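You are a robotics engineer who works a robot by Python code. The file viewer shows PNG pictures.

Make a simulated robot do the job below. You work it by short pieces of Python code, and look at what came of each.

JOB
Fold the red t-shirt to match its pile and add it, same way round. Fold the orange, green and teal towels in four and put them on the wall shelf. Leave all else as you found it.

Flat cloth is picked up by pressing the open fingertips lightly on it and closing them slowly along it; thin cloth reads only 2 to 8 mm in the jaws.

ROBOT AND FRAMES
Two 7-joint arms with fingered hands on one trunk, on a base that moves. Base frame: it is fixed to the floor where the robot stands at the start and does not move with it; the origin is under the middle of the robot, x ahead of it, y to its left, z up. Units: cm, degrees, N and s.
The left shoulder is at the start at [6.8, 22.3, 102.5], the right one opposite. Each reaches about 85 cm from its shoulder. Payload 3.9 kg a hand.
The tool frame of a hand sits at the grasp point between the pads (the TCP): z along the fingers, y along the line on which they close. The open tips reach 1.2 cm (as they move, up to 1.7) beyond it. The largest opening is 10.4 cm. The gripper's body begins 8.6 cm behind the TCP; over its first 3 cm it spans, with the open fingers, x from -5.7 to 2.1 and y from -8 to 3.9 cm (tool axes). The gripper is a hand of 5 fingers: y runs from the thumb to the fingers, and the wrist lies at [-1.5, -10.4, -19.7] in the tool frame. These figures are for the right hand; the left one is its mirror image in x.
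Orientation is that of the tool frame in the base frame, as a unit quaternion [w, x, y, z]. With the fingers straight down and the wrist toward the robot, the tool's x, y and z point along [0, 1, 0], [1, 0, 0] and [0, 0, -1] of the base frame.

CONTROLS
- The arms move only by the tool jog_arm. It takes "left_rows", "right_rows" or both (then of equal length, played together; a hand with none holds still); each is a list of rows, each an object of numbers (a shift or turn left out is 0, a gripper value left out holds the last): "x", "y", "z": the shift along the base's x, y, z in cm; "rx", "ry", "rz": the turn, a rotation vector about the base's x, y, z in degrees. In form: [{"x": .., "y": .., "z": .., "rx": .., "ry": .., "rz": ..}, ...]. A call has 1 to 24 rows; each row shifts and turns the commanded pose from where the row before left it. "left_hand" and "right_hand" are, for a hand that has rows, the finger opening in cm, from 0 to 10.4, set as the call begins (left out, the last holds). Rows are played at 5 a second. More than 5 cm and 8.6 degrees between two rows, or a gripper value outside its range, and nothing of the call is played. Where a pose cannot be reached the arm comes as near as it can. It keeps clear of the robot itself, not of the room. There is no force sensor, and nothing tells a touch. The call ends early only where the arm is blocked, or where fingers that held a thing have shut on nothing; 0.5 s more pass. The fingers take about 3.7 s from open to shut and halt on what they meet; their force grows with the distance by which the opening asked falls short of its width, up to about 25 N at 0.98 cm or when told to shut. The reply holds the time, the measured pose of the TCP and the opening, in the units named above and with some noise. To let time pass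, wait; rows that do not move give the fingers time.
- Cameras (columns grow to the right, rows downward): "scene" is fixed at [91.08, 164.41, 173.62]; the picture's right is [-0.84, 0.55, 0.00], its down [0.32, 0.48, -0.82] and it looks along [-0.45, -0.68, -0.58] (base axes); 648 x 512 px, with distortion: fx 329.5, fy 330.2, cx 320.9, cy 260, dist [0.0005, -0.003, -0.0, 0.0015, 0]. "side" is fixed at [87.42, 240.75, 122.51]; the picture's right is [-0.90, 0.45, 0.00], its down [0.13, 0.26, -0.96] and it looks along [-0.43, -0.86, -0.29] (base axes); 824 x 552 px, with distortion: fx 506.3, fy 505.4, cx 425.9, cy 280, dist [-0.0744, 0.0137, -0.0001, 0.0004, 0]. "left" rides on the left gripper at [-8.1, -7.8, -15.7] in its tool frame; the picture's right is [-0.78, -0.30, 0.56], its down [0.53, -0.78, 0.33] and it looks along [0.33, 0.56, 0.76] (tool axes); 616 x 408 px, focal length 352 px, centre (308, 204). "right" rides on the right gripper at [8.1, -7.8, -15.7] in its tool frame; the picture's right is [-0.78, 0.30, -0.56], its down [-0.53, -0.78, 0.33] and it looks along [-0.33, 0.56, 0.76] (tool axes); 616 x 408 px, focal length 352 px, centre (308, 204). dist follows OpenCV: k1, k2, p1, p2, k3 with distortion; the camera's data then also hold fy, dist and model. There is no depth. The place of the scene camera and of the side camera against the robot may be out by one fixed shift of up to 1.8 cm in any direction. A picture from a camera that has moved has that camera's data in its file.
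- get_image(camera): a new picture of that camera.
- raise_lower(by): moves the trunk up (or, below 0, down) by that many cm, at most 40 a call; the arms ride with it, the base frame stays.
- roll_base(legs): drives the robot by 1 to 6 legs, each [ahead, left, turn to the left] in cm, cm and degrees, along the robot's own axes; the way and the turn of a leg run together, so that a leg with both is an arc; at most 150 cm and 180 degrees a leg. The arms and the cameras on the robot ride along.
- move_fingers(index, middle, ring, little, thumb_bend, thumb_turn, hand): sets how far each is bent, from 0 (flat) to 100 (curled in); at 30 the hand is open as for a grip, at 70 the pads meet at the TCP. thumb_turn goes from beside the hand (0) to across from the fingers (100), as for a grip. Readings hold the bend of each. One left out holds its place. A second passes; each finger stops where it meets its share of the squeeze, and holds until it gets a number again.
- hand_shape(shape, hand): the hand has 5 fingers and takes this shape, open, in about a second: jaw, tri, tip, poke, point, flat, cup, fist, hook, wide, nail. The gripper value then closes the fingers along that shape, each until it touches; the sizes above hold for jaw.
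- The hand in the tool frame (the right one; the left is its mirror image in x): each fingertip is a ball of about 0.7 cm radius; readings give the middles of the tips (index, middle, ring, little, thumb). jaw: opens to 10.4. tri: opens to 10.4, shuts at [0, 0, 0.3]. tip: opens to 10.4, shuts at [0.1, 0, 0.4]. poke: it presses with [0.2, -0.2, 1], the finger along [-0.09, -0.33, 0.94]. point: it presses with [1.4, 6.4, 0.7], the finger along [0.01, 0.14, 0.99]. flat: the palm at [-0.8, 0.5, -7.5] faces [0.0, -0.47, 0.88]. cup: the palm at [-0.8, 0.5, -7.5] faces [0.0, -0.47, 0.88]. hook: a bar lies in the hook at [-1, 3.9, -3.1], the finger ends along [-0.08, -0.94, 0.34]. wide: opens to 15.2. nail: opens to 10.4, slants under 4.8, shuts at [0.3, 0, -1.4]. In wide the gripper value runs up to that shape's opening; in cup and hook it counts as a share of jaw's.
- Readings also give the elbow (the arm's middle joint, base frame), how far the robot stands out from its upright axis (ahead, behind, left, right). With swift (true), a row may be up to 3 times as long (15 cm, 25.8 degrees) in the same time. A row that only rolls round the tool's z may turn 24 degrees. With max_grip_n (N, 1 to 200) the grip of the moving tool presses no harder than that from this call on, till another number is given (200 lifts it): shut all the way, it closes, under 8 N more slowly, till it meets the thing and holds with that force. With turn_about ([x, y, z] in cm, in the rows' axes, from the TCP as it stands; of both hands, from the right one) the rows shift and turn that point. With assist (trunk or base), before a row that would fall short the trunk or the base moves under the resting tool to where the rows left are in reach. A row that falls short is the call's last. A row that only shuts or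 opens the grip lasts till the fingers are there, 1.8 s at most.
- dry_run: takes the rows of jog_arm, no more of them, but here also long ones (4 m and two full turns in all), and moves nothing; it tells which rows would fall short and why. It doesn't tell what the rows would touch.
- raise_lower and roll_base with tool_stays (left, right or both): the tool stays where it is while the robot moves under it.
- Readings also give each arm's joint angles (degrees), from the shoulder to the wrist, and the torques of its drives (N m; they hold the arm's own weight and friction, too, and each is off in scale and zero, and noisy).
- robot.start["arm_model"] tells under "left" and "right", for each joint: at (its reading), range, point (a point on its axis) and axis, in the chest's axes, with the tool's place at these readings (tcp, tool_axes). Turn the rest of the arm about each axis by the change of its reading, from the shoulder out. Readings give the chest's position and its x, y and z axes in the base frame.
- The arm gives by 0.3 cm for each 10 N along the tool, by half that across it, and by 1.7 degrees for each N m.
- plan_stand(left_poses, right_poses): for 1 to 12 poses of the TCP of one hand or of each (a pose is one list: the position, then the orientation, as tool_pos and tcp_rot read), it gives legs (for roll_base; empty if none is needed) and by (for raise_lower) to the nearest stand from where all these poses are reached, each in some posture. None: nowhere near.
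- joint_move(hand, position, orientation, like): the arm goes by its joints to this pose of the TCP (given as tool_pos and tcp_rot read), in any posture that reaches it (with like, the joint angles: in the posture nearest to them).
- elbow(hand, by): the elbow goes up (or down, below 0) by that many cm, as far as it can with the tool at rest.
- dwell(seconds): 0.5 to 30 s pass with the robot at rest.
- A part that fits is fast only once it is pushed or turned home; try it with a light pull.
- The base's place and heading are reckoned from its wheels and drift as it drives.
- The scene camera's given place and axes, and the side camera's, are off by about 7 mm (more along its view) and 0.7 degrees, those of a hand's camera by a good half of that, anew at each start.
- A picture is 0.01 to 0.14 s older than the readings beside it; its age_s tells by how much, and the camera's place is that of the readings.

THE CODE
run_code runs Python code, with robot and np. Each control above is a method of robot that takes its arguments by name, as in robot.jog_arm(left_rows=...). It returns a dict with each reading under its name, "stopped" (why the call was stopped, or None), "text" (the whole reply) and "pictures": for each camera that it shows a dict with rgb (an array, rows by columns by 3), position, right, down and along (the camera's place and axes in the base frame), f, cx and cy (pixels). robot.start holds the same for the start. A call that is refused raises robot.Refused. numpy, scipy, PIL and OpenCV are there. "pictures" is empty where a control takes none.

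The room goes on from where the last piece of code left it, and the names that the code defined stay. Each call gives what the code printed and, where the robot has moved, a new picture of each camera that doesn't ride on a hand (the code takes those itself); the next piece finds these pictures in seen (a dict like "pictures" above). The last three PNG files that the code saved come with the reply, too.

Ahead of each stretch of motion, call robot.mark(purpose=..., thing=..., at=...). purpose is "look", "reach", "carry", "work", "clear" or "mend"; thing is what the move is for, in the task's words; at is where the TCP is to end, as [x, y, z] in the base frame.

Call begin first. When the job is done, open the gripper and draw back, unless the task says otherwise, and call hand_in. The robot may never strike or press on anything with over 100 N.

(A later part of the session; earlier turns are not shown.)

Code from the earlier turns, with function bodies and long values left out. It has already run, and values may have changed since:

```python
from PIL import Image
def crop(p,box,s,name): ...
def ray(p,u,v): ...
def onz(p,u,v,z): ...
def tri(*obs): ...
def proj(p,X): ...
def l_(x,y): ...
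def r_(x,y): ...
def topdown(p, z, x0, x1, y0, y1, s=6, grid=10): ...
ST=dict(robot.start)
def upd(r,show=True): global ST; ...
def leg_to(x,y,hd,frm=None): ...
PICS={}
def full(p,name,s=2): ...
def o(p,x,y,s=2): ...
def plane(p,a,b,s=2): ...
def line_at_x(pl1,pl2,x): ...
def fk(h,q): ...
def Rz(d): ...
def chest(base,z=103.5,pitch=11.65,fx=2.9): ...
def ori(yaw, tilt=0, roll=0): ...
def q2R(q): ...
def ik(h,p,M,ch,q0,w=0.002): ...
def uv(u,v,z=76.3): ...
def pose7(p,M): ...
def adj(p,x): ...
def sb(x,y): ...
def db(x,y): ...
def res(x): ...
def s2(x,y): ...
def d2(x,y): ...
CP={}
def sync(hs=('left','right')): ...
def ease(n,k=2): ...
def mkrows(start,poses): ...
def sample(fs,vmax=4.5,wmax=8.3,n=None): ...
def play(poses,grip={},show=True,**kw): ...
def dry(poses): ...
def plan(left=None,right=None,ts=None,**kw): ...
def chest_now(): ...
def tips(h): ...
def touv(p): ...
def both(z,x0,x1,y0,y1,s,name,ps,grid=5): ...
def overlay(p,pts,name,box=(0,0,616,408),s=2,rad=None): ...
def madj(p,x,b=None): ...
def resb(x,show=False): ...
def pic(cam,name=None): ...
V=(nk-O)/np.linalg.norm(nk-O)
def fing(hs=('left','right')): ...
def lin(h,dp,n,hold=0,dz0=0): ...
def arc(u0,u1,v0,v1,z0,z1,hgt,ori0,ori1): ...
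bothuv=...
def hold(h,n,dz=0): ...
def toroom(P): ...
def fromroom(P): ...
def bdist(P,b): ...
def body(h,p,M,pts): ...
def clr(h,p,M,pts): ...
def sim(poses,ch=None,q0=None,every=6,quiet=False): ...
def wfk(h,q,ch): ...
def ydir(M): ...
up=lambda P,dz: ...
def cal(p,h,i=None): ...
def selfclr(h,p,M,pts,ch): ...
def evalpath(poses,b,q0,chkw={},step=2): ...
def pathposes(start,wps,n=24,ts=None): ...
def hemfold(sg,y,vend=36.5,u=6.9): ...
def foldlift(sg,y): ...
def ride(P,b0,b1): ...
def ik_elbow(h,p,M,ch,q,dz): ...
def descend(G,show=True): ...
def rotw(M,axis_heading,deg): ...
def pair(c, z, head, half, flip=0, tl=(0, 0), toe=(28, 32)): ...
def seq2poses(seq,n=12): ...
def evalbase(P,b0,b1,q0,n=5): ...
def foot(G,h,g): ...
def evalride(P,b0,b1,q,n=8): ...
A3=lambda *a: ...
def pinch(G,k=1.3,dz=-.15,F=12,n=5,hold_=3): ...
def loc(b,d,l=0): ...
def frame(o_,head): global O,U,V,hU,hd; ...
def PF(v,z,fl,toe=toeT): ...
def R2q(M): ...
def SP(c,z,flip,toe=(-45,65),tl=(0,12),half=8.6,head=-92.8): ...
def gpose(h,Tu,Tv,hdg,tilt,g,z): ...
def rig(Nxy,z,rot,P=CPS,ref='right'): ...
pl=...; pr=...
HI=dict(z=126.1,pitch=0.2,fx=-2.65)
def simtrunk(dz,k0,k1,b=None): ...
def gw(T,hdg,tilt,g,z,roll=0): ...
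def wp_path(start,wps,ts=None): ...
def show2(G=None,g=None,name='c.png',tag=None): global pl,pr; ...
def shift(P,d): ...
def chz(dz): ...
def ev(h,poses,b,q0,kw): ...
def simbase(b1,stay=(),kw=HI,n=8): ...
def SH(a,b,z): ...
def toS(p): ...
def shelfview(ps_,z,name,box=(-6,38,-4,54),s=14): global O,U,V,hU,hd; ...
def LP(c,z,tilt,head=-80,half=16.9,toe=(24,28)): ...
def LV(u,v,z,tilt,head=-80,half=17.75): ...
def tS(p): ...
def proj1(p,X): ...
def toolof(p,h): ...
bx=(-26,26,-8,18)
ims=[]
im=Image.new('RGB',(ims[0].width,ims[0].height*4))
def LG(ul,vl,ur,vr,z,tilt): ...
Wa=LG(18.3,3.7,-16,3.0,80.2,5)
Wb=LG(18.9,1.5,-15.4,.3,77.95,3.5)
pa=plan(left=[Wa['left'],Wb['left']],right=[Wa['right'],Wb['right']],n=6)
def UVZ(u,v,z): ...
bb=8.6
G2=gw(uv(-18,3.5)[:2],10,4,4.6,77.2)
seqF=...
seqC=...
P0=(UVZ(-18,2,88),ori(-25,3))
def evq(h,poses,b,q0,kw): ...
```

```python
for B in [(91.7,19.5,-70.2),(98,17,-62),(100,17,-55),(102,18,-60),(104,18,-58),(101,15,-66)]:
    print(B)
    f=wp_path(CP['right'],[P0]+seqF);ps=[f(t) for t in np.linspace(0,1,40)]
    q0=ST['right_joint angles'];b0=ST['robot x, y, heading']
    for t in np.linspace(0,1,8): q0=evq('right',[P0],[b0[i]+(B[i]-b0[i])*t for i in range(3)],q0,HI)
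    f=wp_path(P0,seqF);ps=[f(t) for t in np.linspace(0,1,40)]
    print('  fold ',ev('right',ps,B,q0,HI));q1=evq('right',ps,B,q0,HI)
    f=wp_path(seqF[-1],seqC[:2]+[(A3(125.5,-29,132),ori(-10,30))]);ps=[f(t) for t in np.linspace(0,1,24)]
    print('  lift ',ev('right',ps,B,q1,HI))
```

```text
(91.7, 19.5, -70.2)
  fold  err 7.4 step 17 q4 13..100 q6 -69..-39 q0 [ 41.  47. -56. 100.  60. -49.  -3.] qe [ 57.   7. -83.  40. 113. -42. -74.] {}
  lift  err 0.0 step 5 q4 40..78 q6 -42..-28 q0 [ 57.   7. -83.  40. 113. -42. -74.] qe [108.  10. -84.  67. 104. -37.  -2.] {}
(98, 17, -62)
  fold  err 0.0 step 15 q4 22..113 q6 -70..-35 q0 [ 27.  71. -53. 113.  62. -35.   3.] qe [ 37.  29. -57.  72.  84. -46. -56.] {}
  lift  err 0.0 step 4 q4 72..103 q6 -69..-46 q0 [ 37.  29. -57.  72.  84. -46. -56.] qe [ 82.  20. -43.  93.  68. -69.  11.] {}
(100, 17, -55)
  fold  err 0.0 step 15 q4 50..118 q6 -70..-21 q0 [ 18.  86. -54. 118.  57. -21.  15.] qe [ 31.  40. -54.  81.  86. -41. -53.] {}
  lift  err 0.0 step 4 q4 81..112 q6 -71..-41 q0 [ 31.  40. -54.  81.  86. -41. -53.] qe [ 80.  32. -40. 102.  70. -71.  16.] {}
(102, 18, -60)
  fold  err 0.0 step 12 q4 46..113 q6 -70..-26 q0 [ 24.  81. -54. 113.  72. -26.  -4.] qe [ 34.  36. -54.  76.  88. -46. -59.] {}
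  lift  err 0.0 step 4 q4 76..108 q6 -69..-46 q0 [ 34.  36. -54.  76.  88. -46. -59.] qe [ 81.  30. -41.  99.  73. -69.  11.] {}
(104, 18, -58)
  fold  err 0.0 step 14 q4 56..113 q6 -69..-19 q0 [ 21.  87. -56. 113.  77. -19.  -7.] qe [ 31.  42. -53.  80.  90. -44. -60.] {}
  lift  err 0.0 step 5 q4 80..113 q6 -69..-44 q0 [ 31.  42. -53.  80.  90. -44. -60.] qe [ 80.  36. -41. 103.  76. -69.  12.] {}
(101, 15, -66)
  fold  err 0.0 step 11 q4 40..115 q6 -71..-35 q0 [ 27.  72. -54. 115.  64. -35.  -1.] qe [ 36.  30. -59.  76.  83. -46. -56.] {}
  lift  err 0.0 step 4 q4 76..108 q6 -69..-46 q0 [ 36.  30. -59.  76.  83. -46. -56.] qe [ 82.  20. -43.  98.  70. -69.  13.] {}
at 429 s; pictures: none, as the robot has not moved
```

```python
pa={h:lin(h,np.r_[-V*.8,-.05],2) for h in ('left','right')}
play(pa,show=False)
robot.mark(purpose='clear',thing='teal towel',at=[130,-6,97])
pa={h:lin(h,-ydir(CP[h][1])*1.7+A3(0,0,.1),6,1) for h in ('left','right')}
play(pa,grip={'left':4.0,'right':4.0},show=False)
Lp=(A3(130,-6,97),ori(-108,0))
pa=plan(left=[up(CP['left'],4),(A3(129,-16,90),ori(-107,2)),Lp],right=[up(CP['right'],4),(UVZ(-17,0,85),ori(-40,3)),(UVZ(-17,2.5,87),ori(-12,4))])
print(len(pa['left']));sim(pa,quiet=True);d=dry(pa);print(d['text'][:40])
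if 'every row' in d['text']:
    play(pa,grip={'right':4.6});show2(tag='t8');bothuv([pl,pr],76.8,'a.png',box=bx,s=16)
```

```text
9
left maxerr 0.0 clear {'shelf': (5.0, 2), 'table': (5.7, 0)}
right maxerr 0.0 clear {'table': (5.9, 0), 'pile': (6.3, 0)}
9 rows: every row is in reach
left fingertips at the last pose, as now bent (base frame): [[128.4, -8.4, 96.6], [130.0, -8.9, 96.6], [131.7, -9.5, 97.0], [133.0, -10.1, 98.2], [130.7, -3.4, 96.8]]
right fingertips at the last pose, as now bent (base frame): [[95.9, -31.4, 86.8], [95.5, -33.1, 86.8], [95.2, -34.6, 87.2], [95.0, -36.2, 88.4], [90.3, -30.8, 86.5]]
every row is in reach
left fingertips at
t 434.2 stopped None base [91.67, 19.5, -70.2] trunk [-37.5, 1.7]
  left [129.81, -5.98, 96.98] [-0.001, 0.988, -0.156, 0.002] gap 4.2 elbow [144.9, 31.7, 120.8] q [36.3, 79.7, -51.0, 125.7, 69.4, -46.8, 8.5]
  right [93.09, -31.42, 87.01] [0.026, 0.778, 0.628, 0.025] gap 4.58 elbow [56.2, -14.0, 110.9] q [49.5, 46.1, -67.1, 90.3, 80.0, -44.0, -26.0]
at 434 s; pictures: scene, side, c.png, a.png
```

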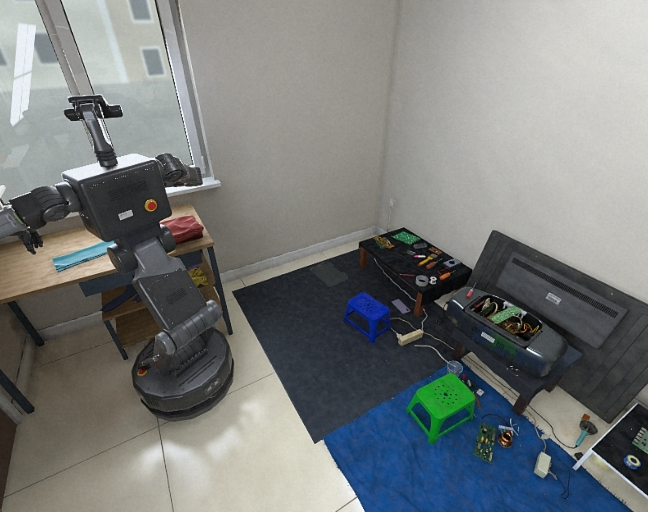

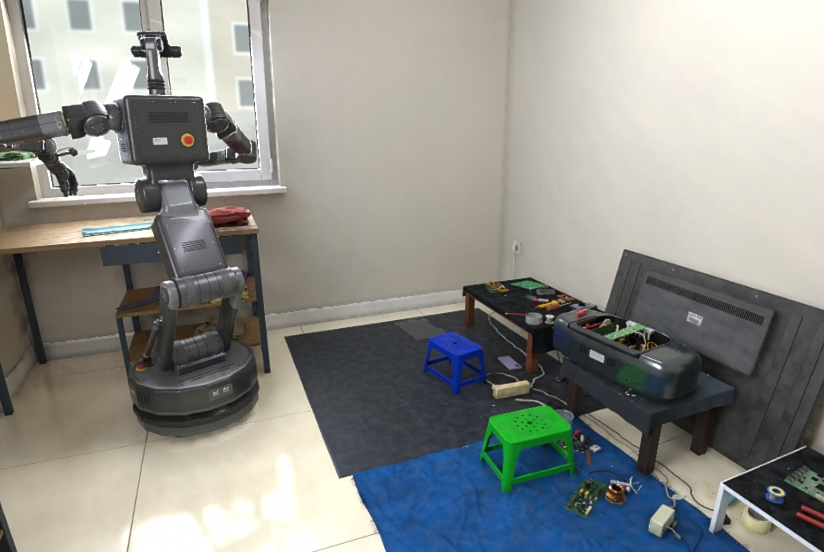

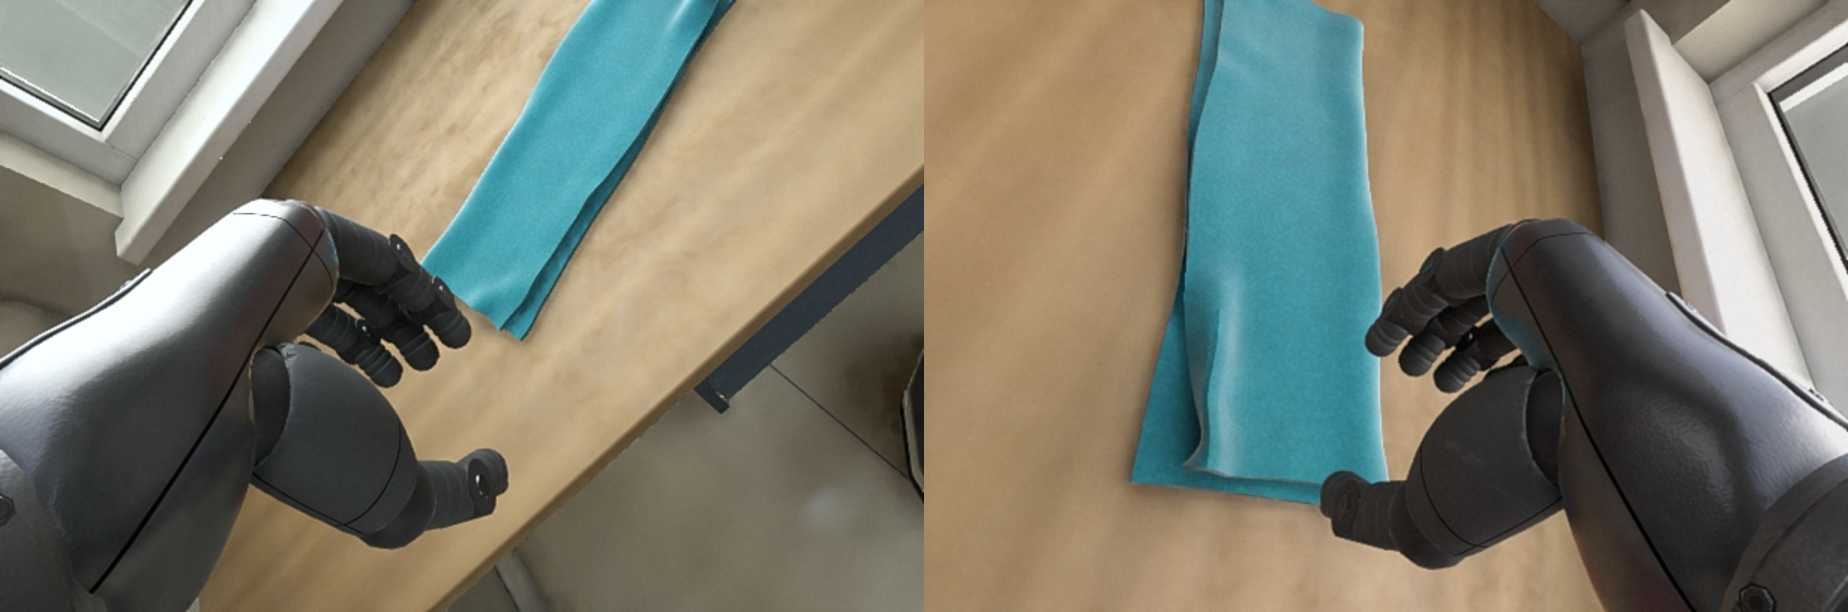

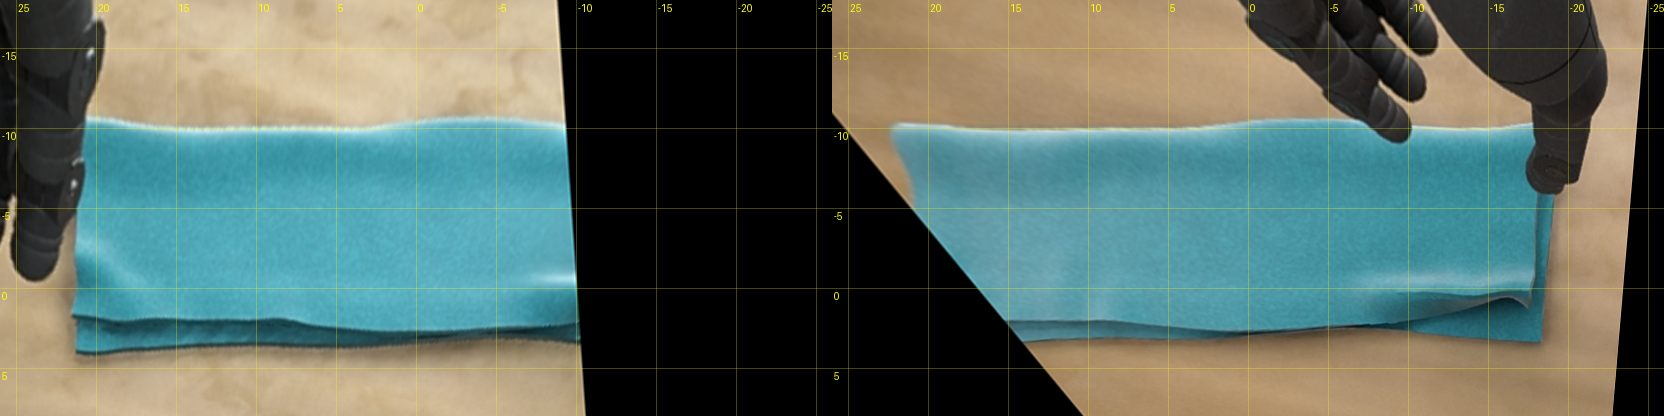

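```python
crop(pr,(120,150,320,360),6,'a.png')
crop(PICS['g10r'],(120,150,380,408),4,'b.png')
print(CP['right'][0],touv(CP['right'][0]))
```

```text
[ 93.19238864 -31.4140384   87.        ] [-17.    2.5]
at 434 s; pictures: a.png, b.png
```

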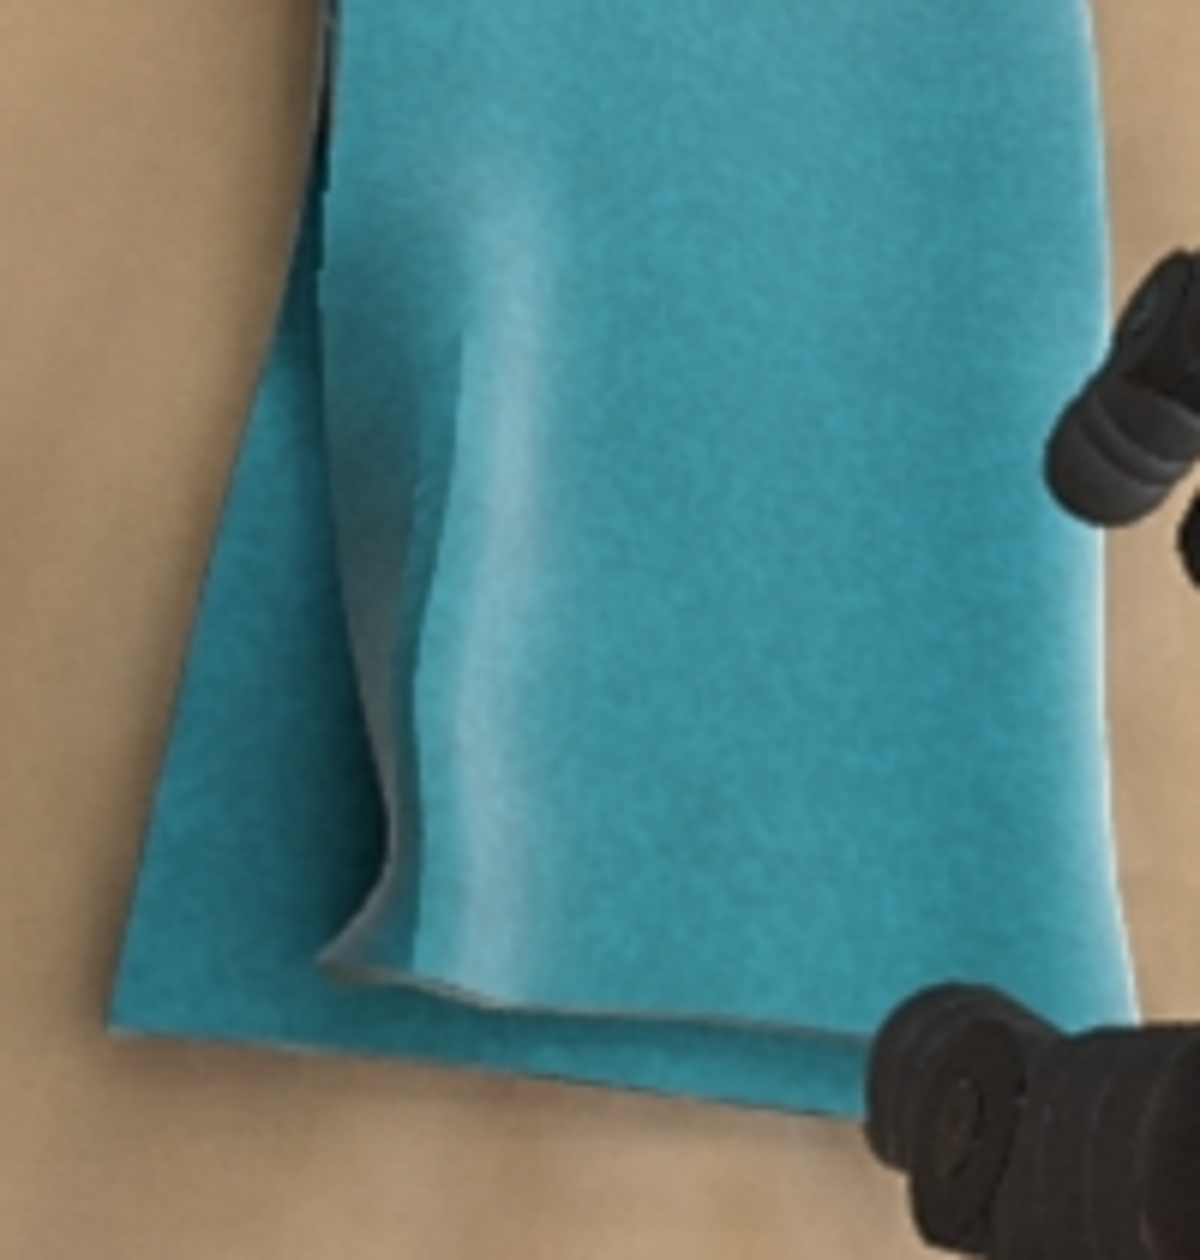

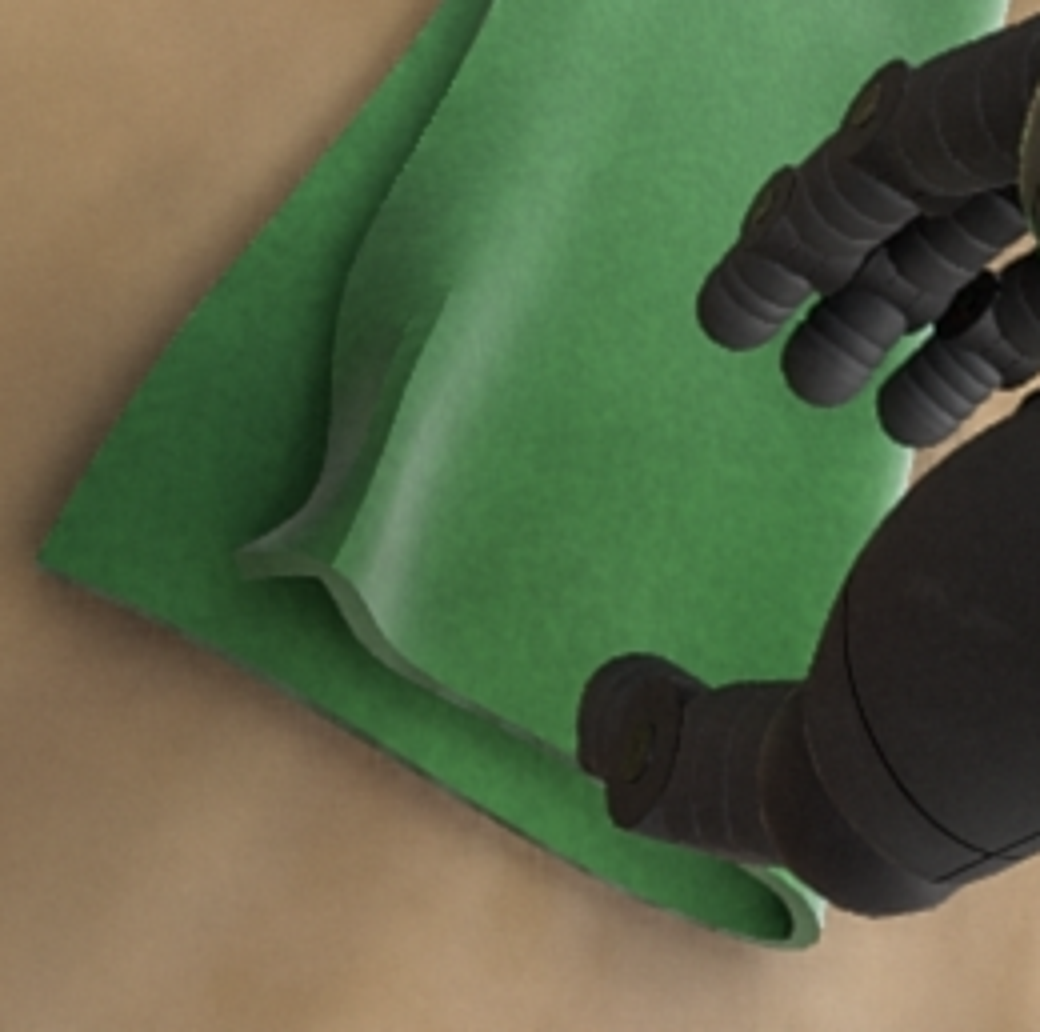

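```python
B2=(101,17,-58)
qs=simbase(B2,stay=('left','right'))
G={'right':gw(uv(-18.45,3.6)[:2],10,4,4.6,77.2)}
f=wp_path(CP['right'],[up(G['right'],5),G['right']]+seqF[2:]);print(ev('right',[f(t) for t in np.linspace(0,1,40)],B2,qs['right'],HI))
```

```text
left err 0.0 q [ 43.  55. -57. 132.  55. -66.  18.] q4max 132 tcp [130.  -6.  97.] elb [150.  29. 112.] {'shelf': 8.5}
right err 0.0 q [ 34.  80. -66. 109.  93. -25. -32.] q4max 109 tcp [ 93. -31.  87.] elb [ 58. -17. 120.] {}
mid [ 96.3  18.  -64.1] leg [ 6.3  7.3 12.2]
err 0.0 step 9 q4 48..109 q6 -65..-25 q0 [ 34.  80. -66. 109.  93. -25. -32.] qe [ 37.  40. -63.  80.  91. -39. -55.] {}
at 434 s; pictures: none, as the robot has not moved
```

```python
robot.mark(purpose='reach',thing='teal towel',at=[float(v) for v in G['right'][0]])
r=robot.roll_base(legs=[leg_to(*B2)],tool_stays='both');upd(r);sync()
pa=plan(right=[up(G['right'],4.5)]);d=dry({'right':pa['right']+[G['right']]});print(len(pa['right']),d['text'][:40])
if 'every row' in d['text']:
    play(pa);show2(G,{'right':4.6},tag='t9');bothuv([pl,pr],76.8,'a.png',box=bx,s=16)
```

```text
t 437.1 stopped None base [100.65, 17.27, -58.6] trunk [-37.4, 1.7]
  left [129.45, -6.06, 97.09] [0.0, 0.987, -0.16, 0.001] gap 4.2 elbow [149.9, 28.9, 111.7] q [42.3, 54.4, -55.7, 131.6, 54.7, -66.0, 18.1]
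  right [92.5, -31.18, 86.95] [0.028, 0.779, 0.626, 0.022] gap 4.58 elbow [57.7, -16.1, 119.9] q [32.9, 79.3, -64.7, 108.2, 93.0, -25.5, -32.5]
5 rows: every row is in reach
right fingertips at the last pose, as now bent (base frame): [[97.9, -31.1, 77.0], [98.2, -32.8, 77.0], [98.5, -34.3, 77.4], [98.9, -35.9, 78.6], [92.0, -32.8, 76.7]]
4 every row is in reach
right fingertips a
t 438.3 stopped None base [100.65, 17.27, -58.6] trunk [-37.4, 1.7]
  left [129.5, -6.07, 97.07] [0.0, 0.987, -0.16, 0.001] gap 4.2 elbow [149.9, 28.9, 111.7] q [42.3, 54.4, -55.7, 131.6, 54.7, -66.0, 18.1]
  right [94.93, -32.23, 81.69] [0.022, 0.642, 0.766, 0.03] gap 4.58 elbow [62.4, -18.3, 113.6] q [33.2, 64.8, -60.9, 88.9, 111.0, -43.8, -72.0]
at 438 s; pictures: scene, side, c.png, a.png
```

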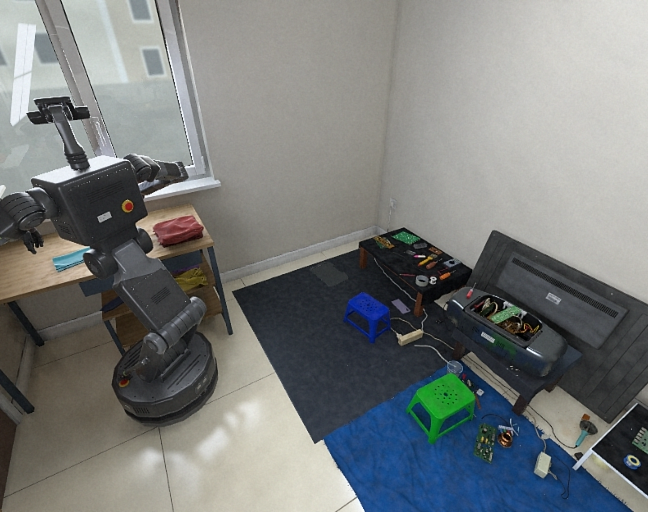

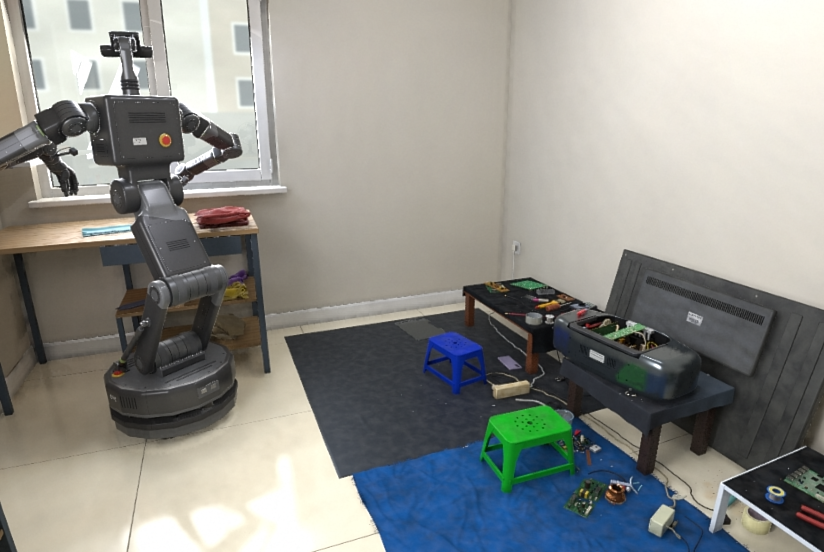

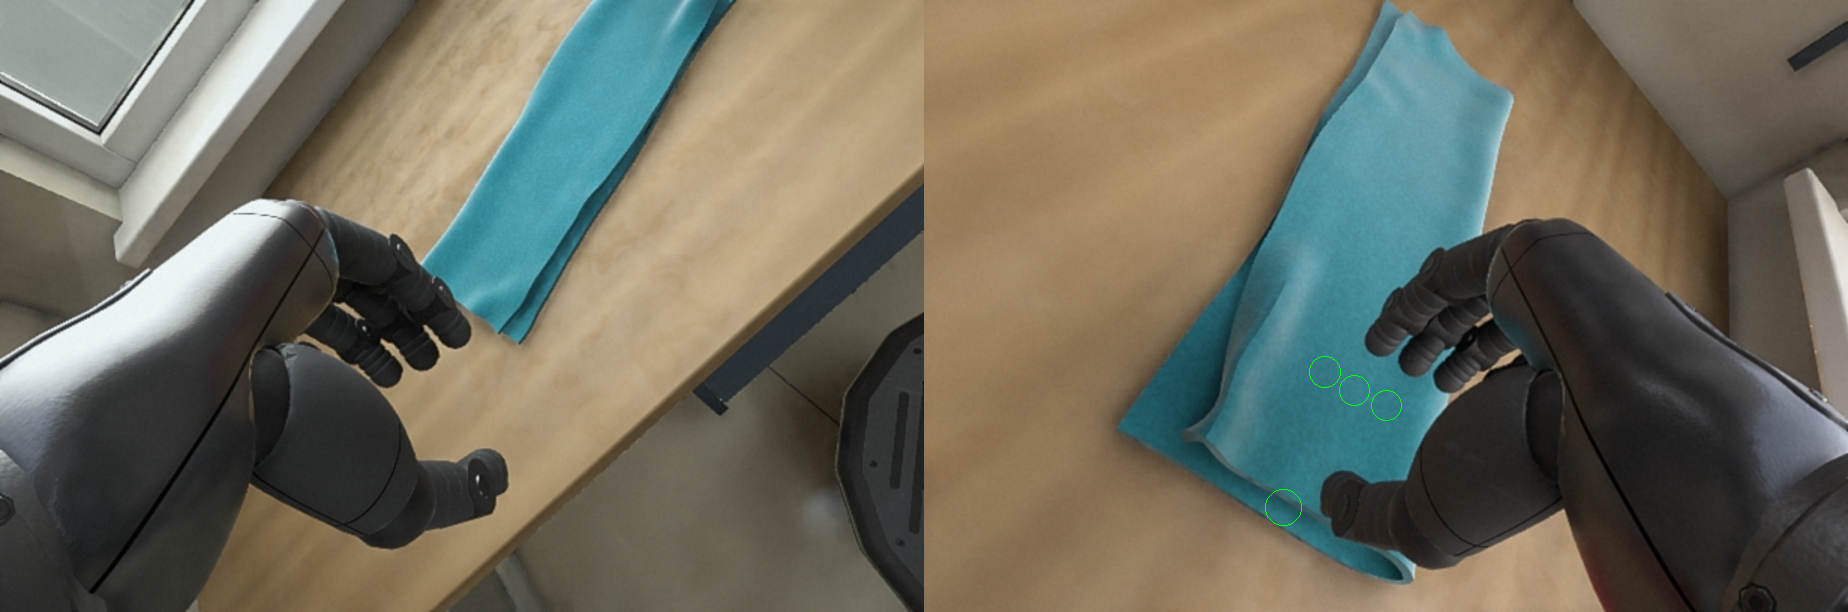

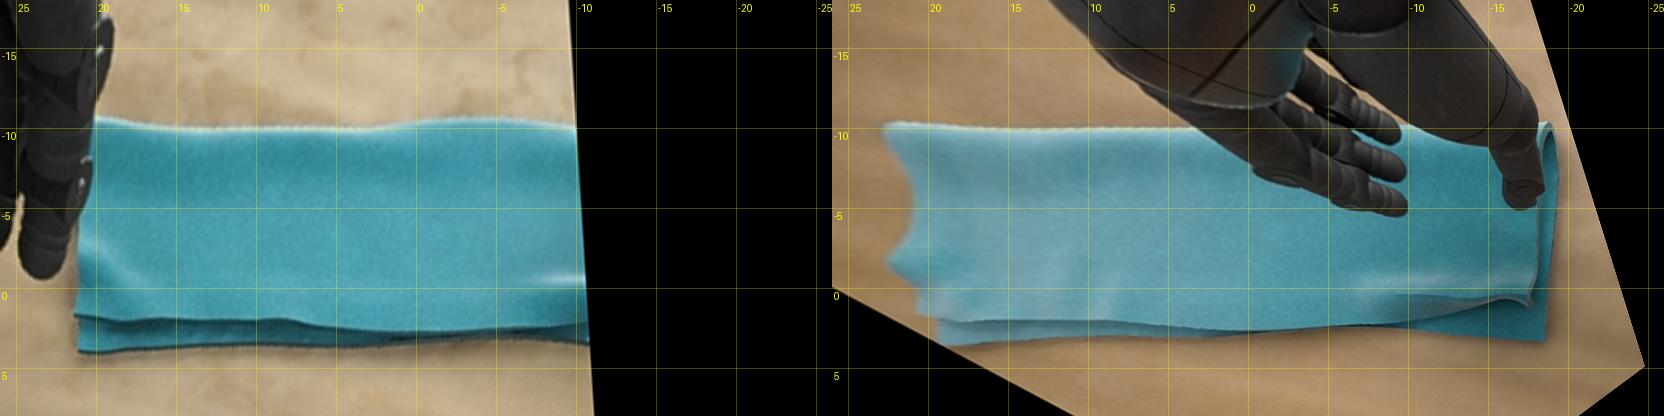

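```python
G={'right':gw(uv(-18.72,3.5)[:2],10,4,4.6,77.2)}
descend(G,show=False);pinch(G,k=1.9,dz=-.1,F=14,n=8)
W=(UVZ(-10.8,3.5,85),ori(10,1))
robot.mark(purpose='work',thing='teal towel',at=[float(v) for v in UVZ(16,3.5,79.6)])
play(plan(right=[W],n=5));fing(('right',));show2(tag='t10')
im=Image.new('RGB',(1848,1224));im.paste(Image.open('c.png'),(0,0))
for i,k in enumerate(('g11l','g11r')): im.paste(Image.fromarray(PICS[k]['rgb']).resize((924,612)),(924*i,612))
im.save('c.png');crop(pic('scene'),(40,215,160,285),10,'a.png')
```

```text
right cmd [ 96.5  -31.85  77.1 ] meas [96.6, -31.96, 77.51] gap 0.16 [[0.61, 0.45, 0.37], [-1.12, 0.54, 0.35], [-2.73, 0.12, -0.01], [-4.33, 0.15, -1.23], [0.07, -1.62, 0.37]] [70.0, 71.0, 71.0, 72.0, 64.0, 100.0] [5.62, 7.75, 3.56, 1.54, 0.09, -0.04, -0.05]
t 444.2 stopped None base [100.65, 17.27, -58.6] trunk [-37.4, 1.7]
  left [129.5, -6.07, 97.08] [0.0, 0.987, -0.16, 0.001] gap 4.2 elbow [149.9, 28.9, 111.7] q [42.3, 54.4, -55.7, 131.6, 54.8, -66.0, 18.1]
  right [99.48, -31.36, 85.01] [0.004, 0.643, 0.765, 0.008] gap 0.0 elbow [64.4, -20.0, 114.1] q [41.9, 62.4, -65.3, 95.5, 98.2, -45.8, -53.4]
right cmd [ 99.47 -31.32  85.  ] meas [99.48, -31.36, 85.01] gap 0.0 [[0.98, 0.33, 0.44], [-1.1, 0.25, 0.44], [-2.81, -0.02, -0.05], [-4.33, 0.15, -1.23], [0.41, -1.56, 0.4]] [69.0, 71.0, 72.0, 72.0, 66.0, 99.0] [9.52, 6.66, 7.14, 2.19, 0.58, 0.41, -0.06]
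at 445 s; pictures: scene, side, c.png, a.png
```

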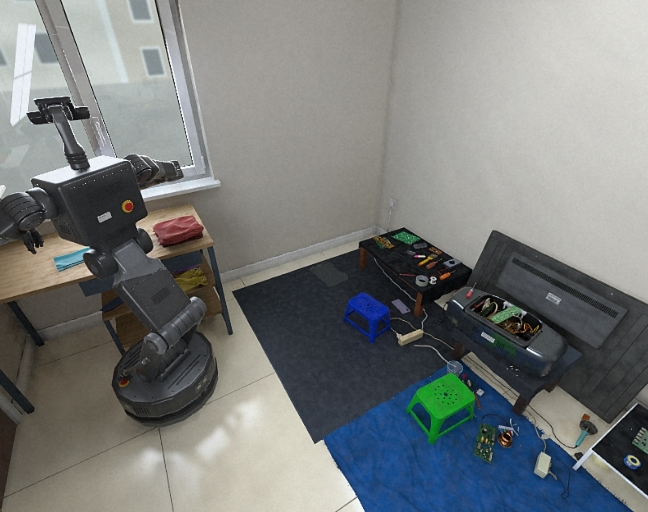

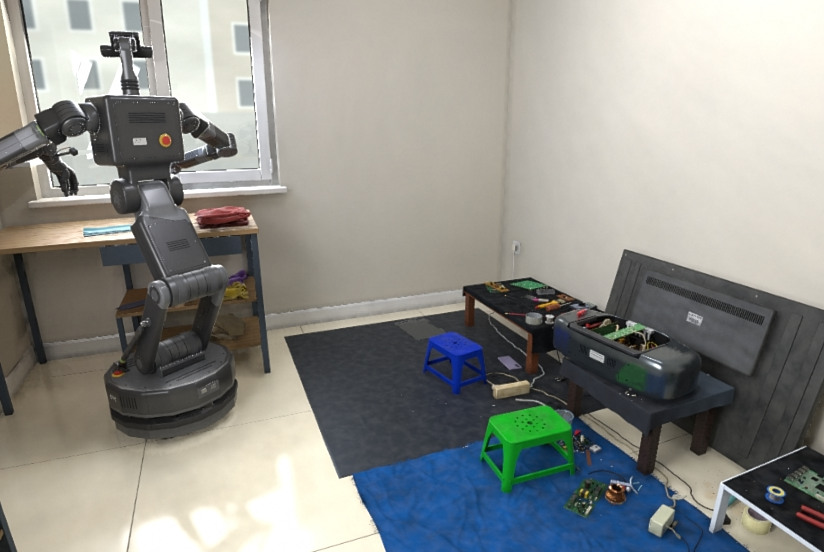

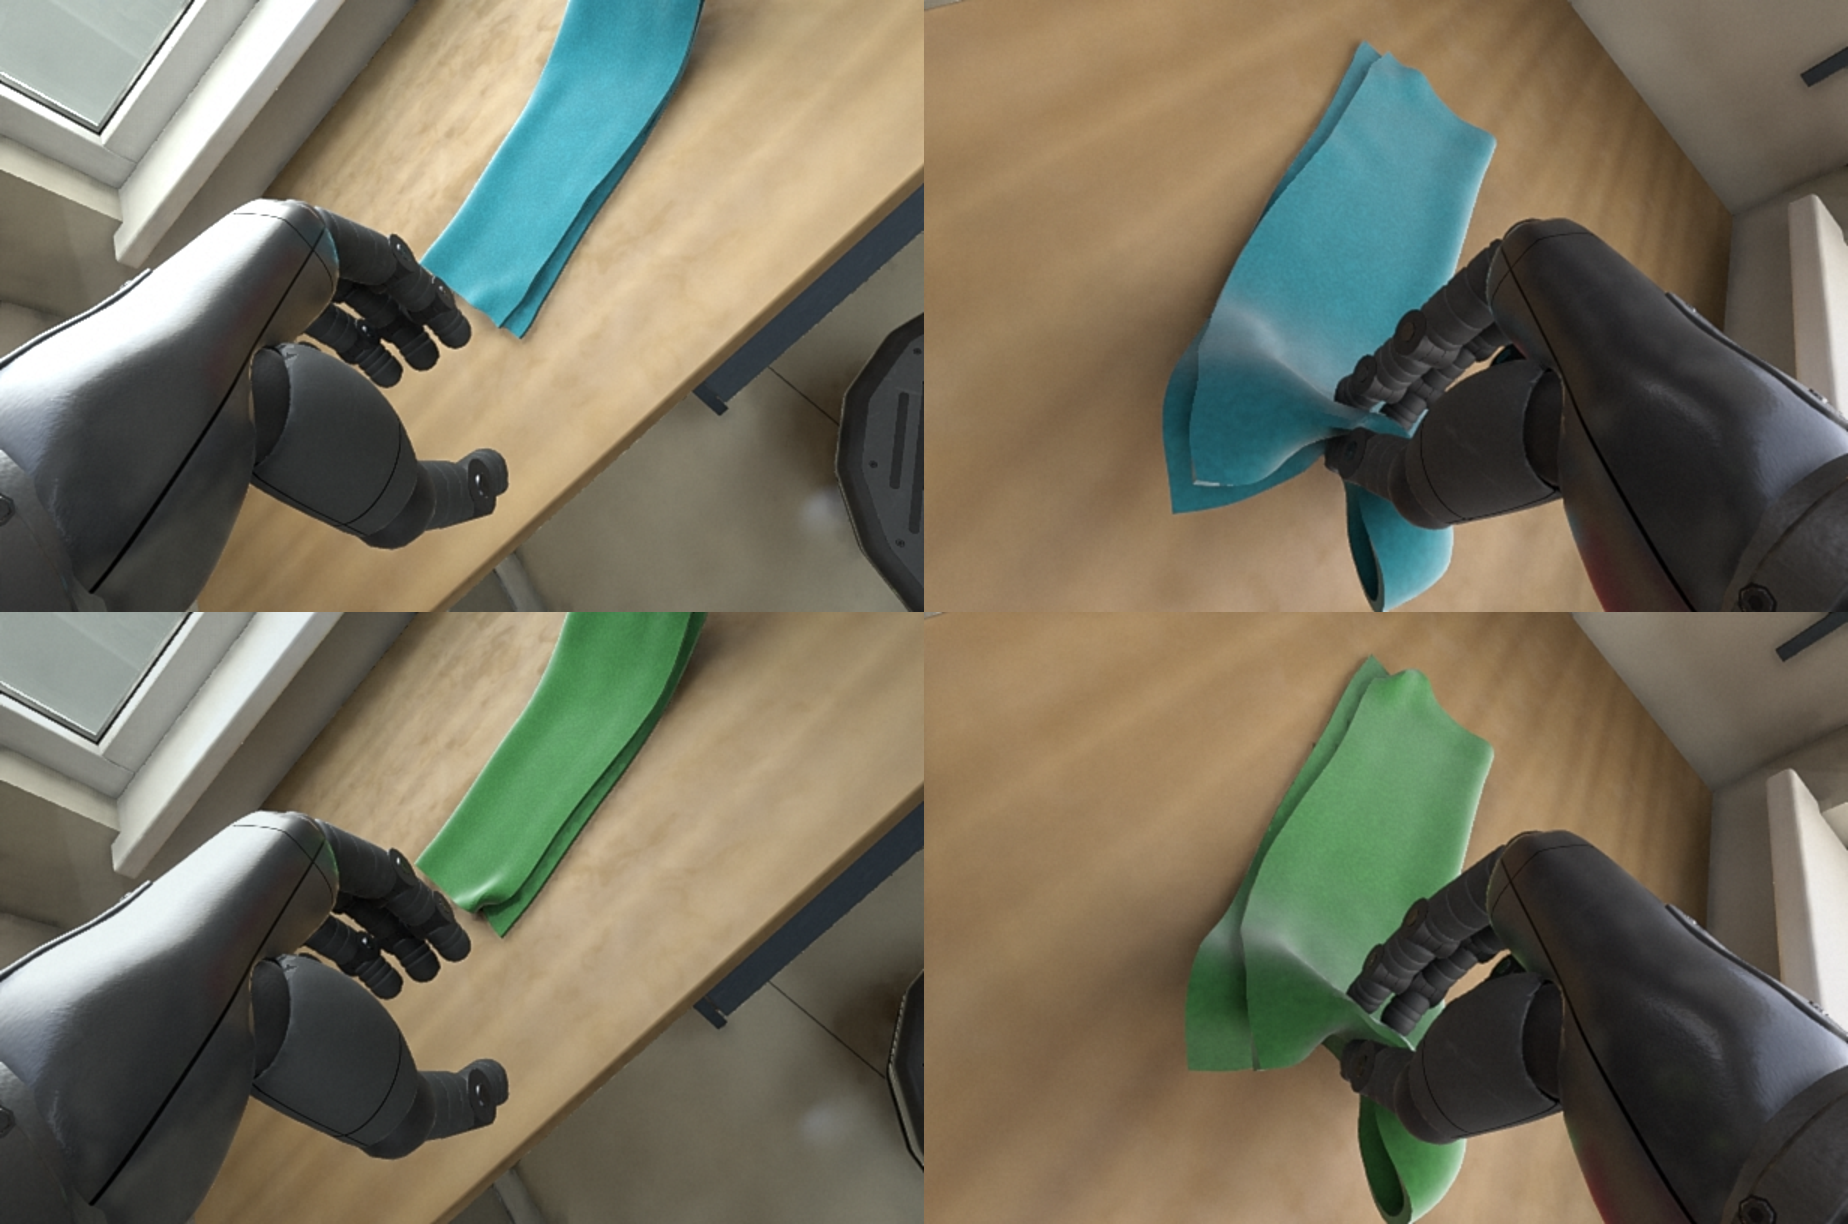

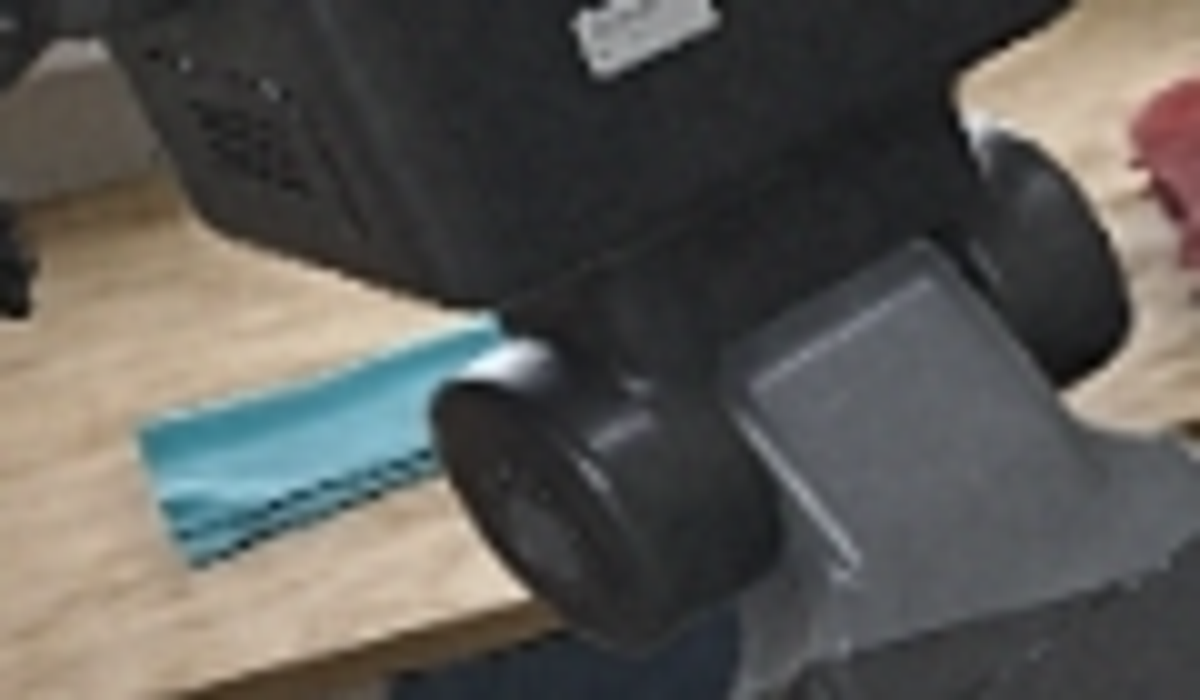

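```python
Ws=[(UVZ(-1.5,3.4,90.5),ori(10,-8)),(UVZ(10,3.3,86),ori(10,-17)),(UVZ(15.2,3.2,81.9),ori(10,-22))]
pa=plan(right=Ws,vmax=2.6);print(len(pa['right']));sim(pa,quiet=True)
d=dry({'right':pa['right']+[(UVZ(16.3,3.2,79.6),ori(10,-22)),(UVZ(20,3.2,79),ori(10,-14)),(UVZ(23.8,3.2,79),ori(10,-5))]});print(d['text'][:200])
if 'every row' in d['text']:
    play(pa);show2(tag='t11')
    im=Image.new('RGB',(1848,1224));im.paste(Image.open('c.png'),(0,0))
    for i,k in enumerate(('g12l','g12r')): im.paste(Image.fromarray(PICS[k]['rgb']).resize((924,612)),(924*i,612))
    im.save('c.png')
    ims=[]
    for ks in (('g12l','g12r'),('g13l','g13r'),('t11l','t11r')):
        bothuv([PICS[k] for k in ks],77.2,'a.png',box=(-8,30,-8,18),s=18);ims.append(Image.open('a.png').copy())
    im=Image.new('RGB',(ims[0].width,ims[0].height*3))
    for i,a in enumerate(ims): im.paste(a,(0,i*a.height))
    im.save('a.png')
```

```text
15
right maxerr 0.0 clear {'table': (7.0, 14)}
18 rows: every row is in reach
right fingertips at the last pose, as now bent (base frame): [[133.5, -24.1, 78.6], [134.0, -26.0, 78.5], [134.0, -27.8, 79.0], [134.6, -29.2, 80.2], [131.8, -24.9, 78.7]]
every row is in reach
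right fingertips at the last pose, as now bent (base frame): [[133.5, -24.1, 78.6], [134.0, -26.0, 78.5], [134.0, -27.8, 79.0], [134.6, -29.2, 80.2], [131.8, -24.9, 78.7]]
t 448.8 stopped None base [100.65, 17.27, -58.6] trunk [-37.4, 1.7]
  left [129.64, -6.03, 97.04] [0.0, 0.987, -0.16, 0.0] gap 4.2 elbow [149.9, 28.9, 111.8] q [42.1, 54.4, -55.8, 131.6, 54.5, -65.8, 18.1]
  right [125.04, -26.52, 81.91] [-0.121, 0.632, 0.752, -0.144] gap 0.0 elbow [93.9, -21.8, 110.8] q [61.3, 10.3, -80.4, 59.6, 68.9, -64.7, -20.8]
at 449 s; pictures: scene, side, c.png, a.png
```

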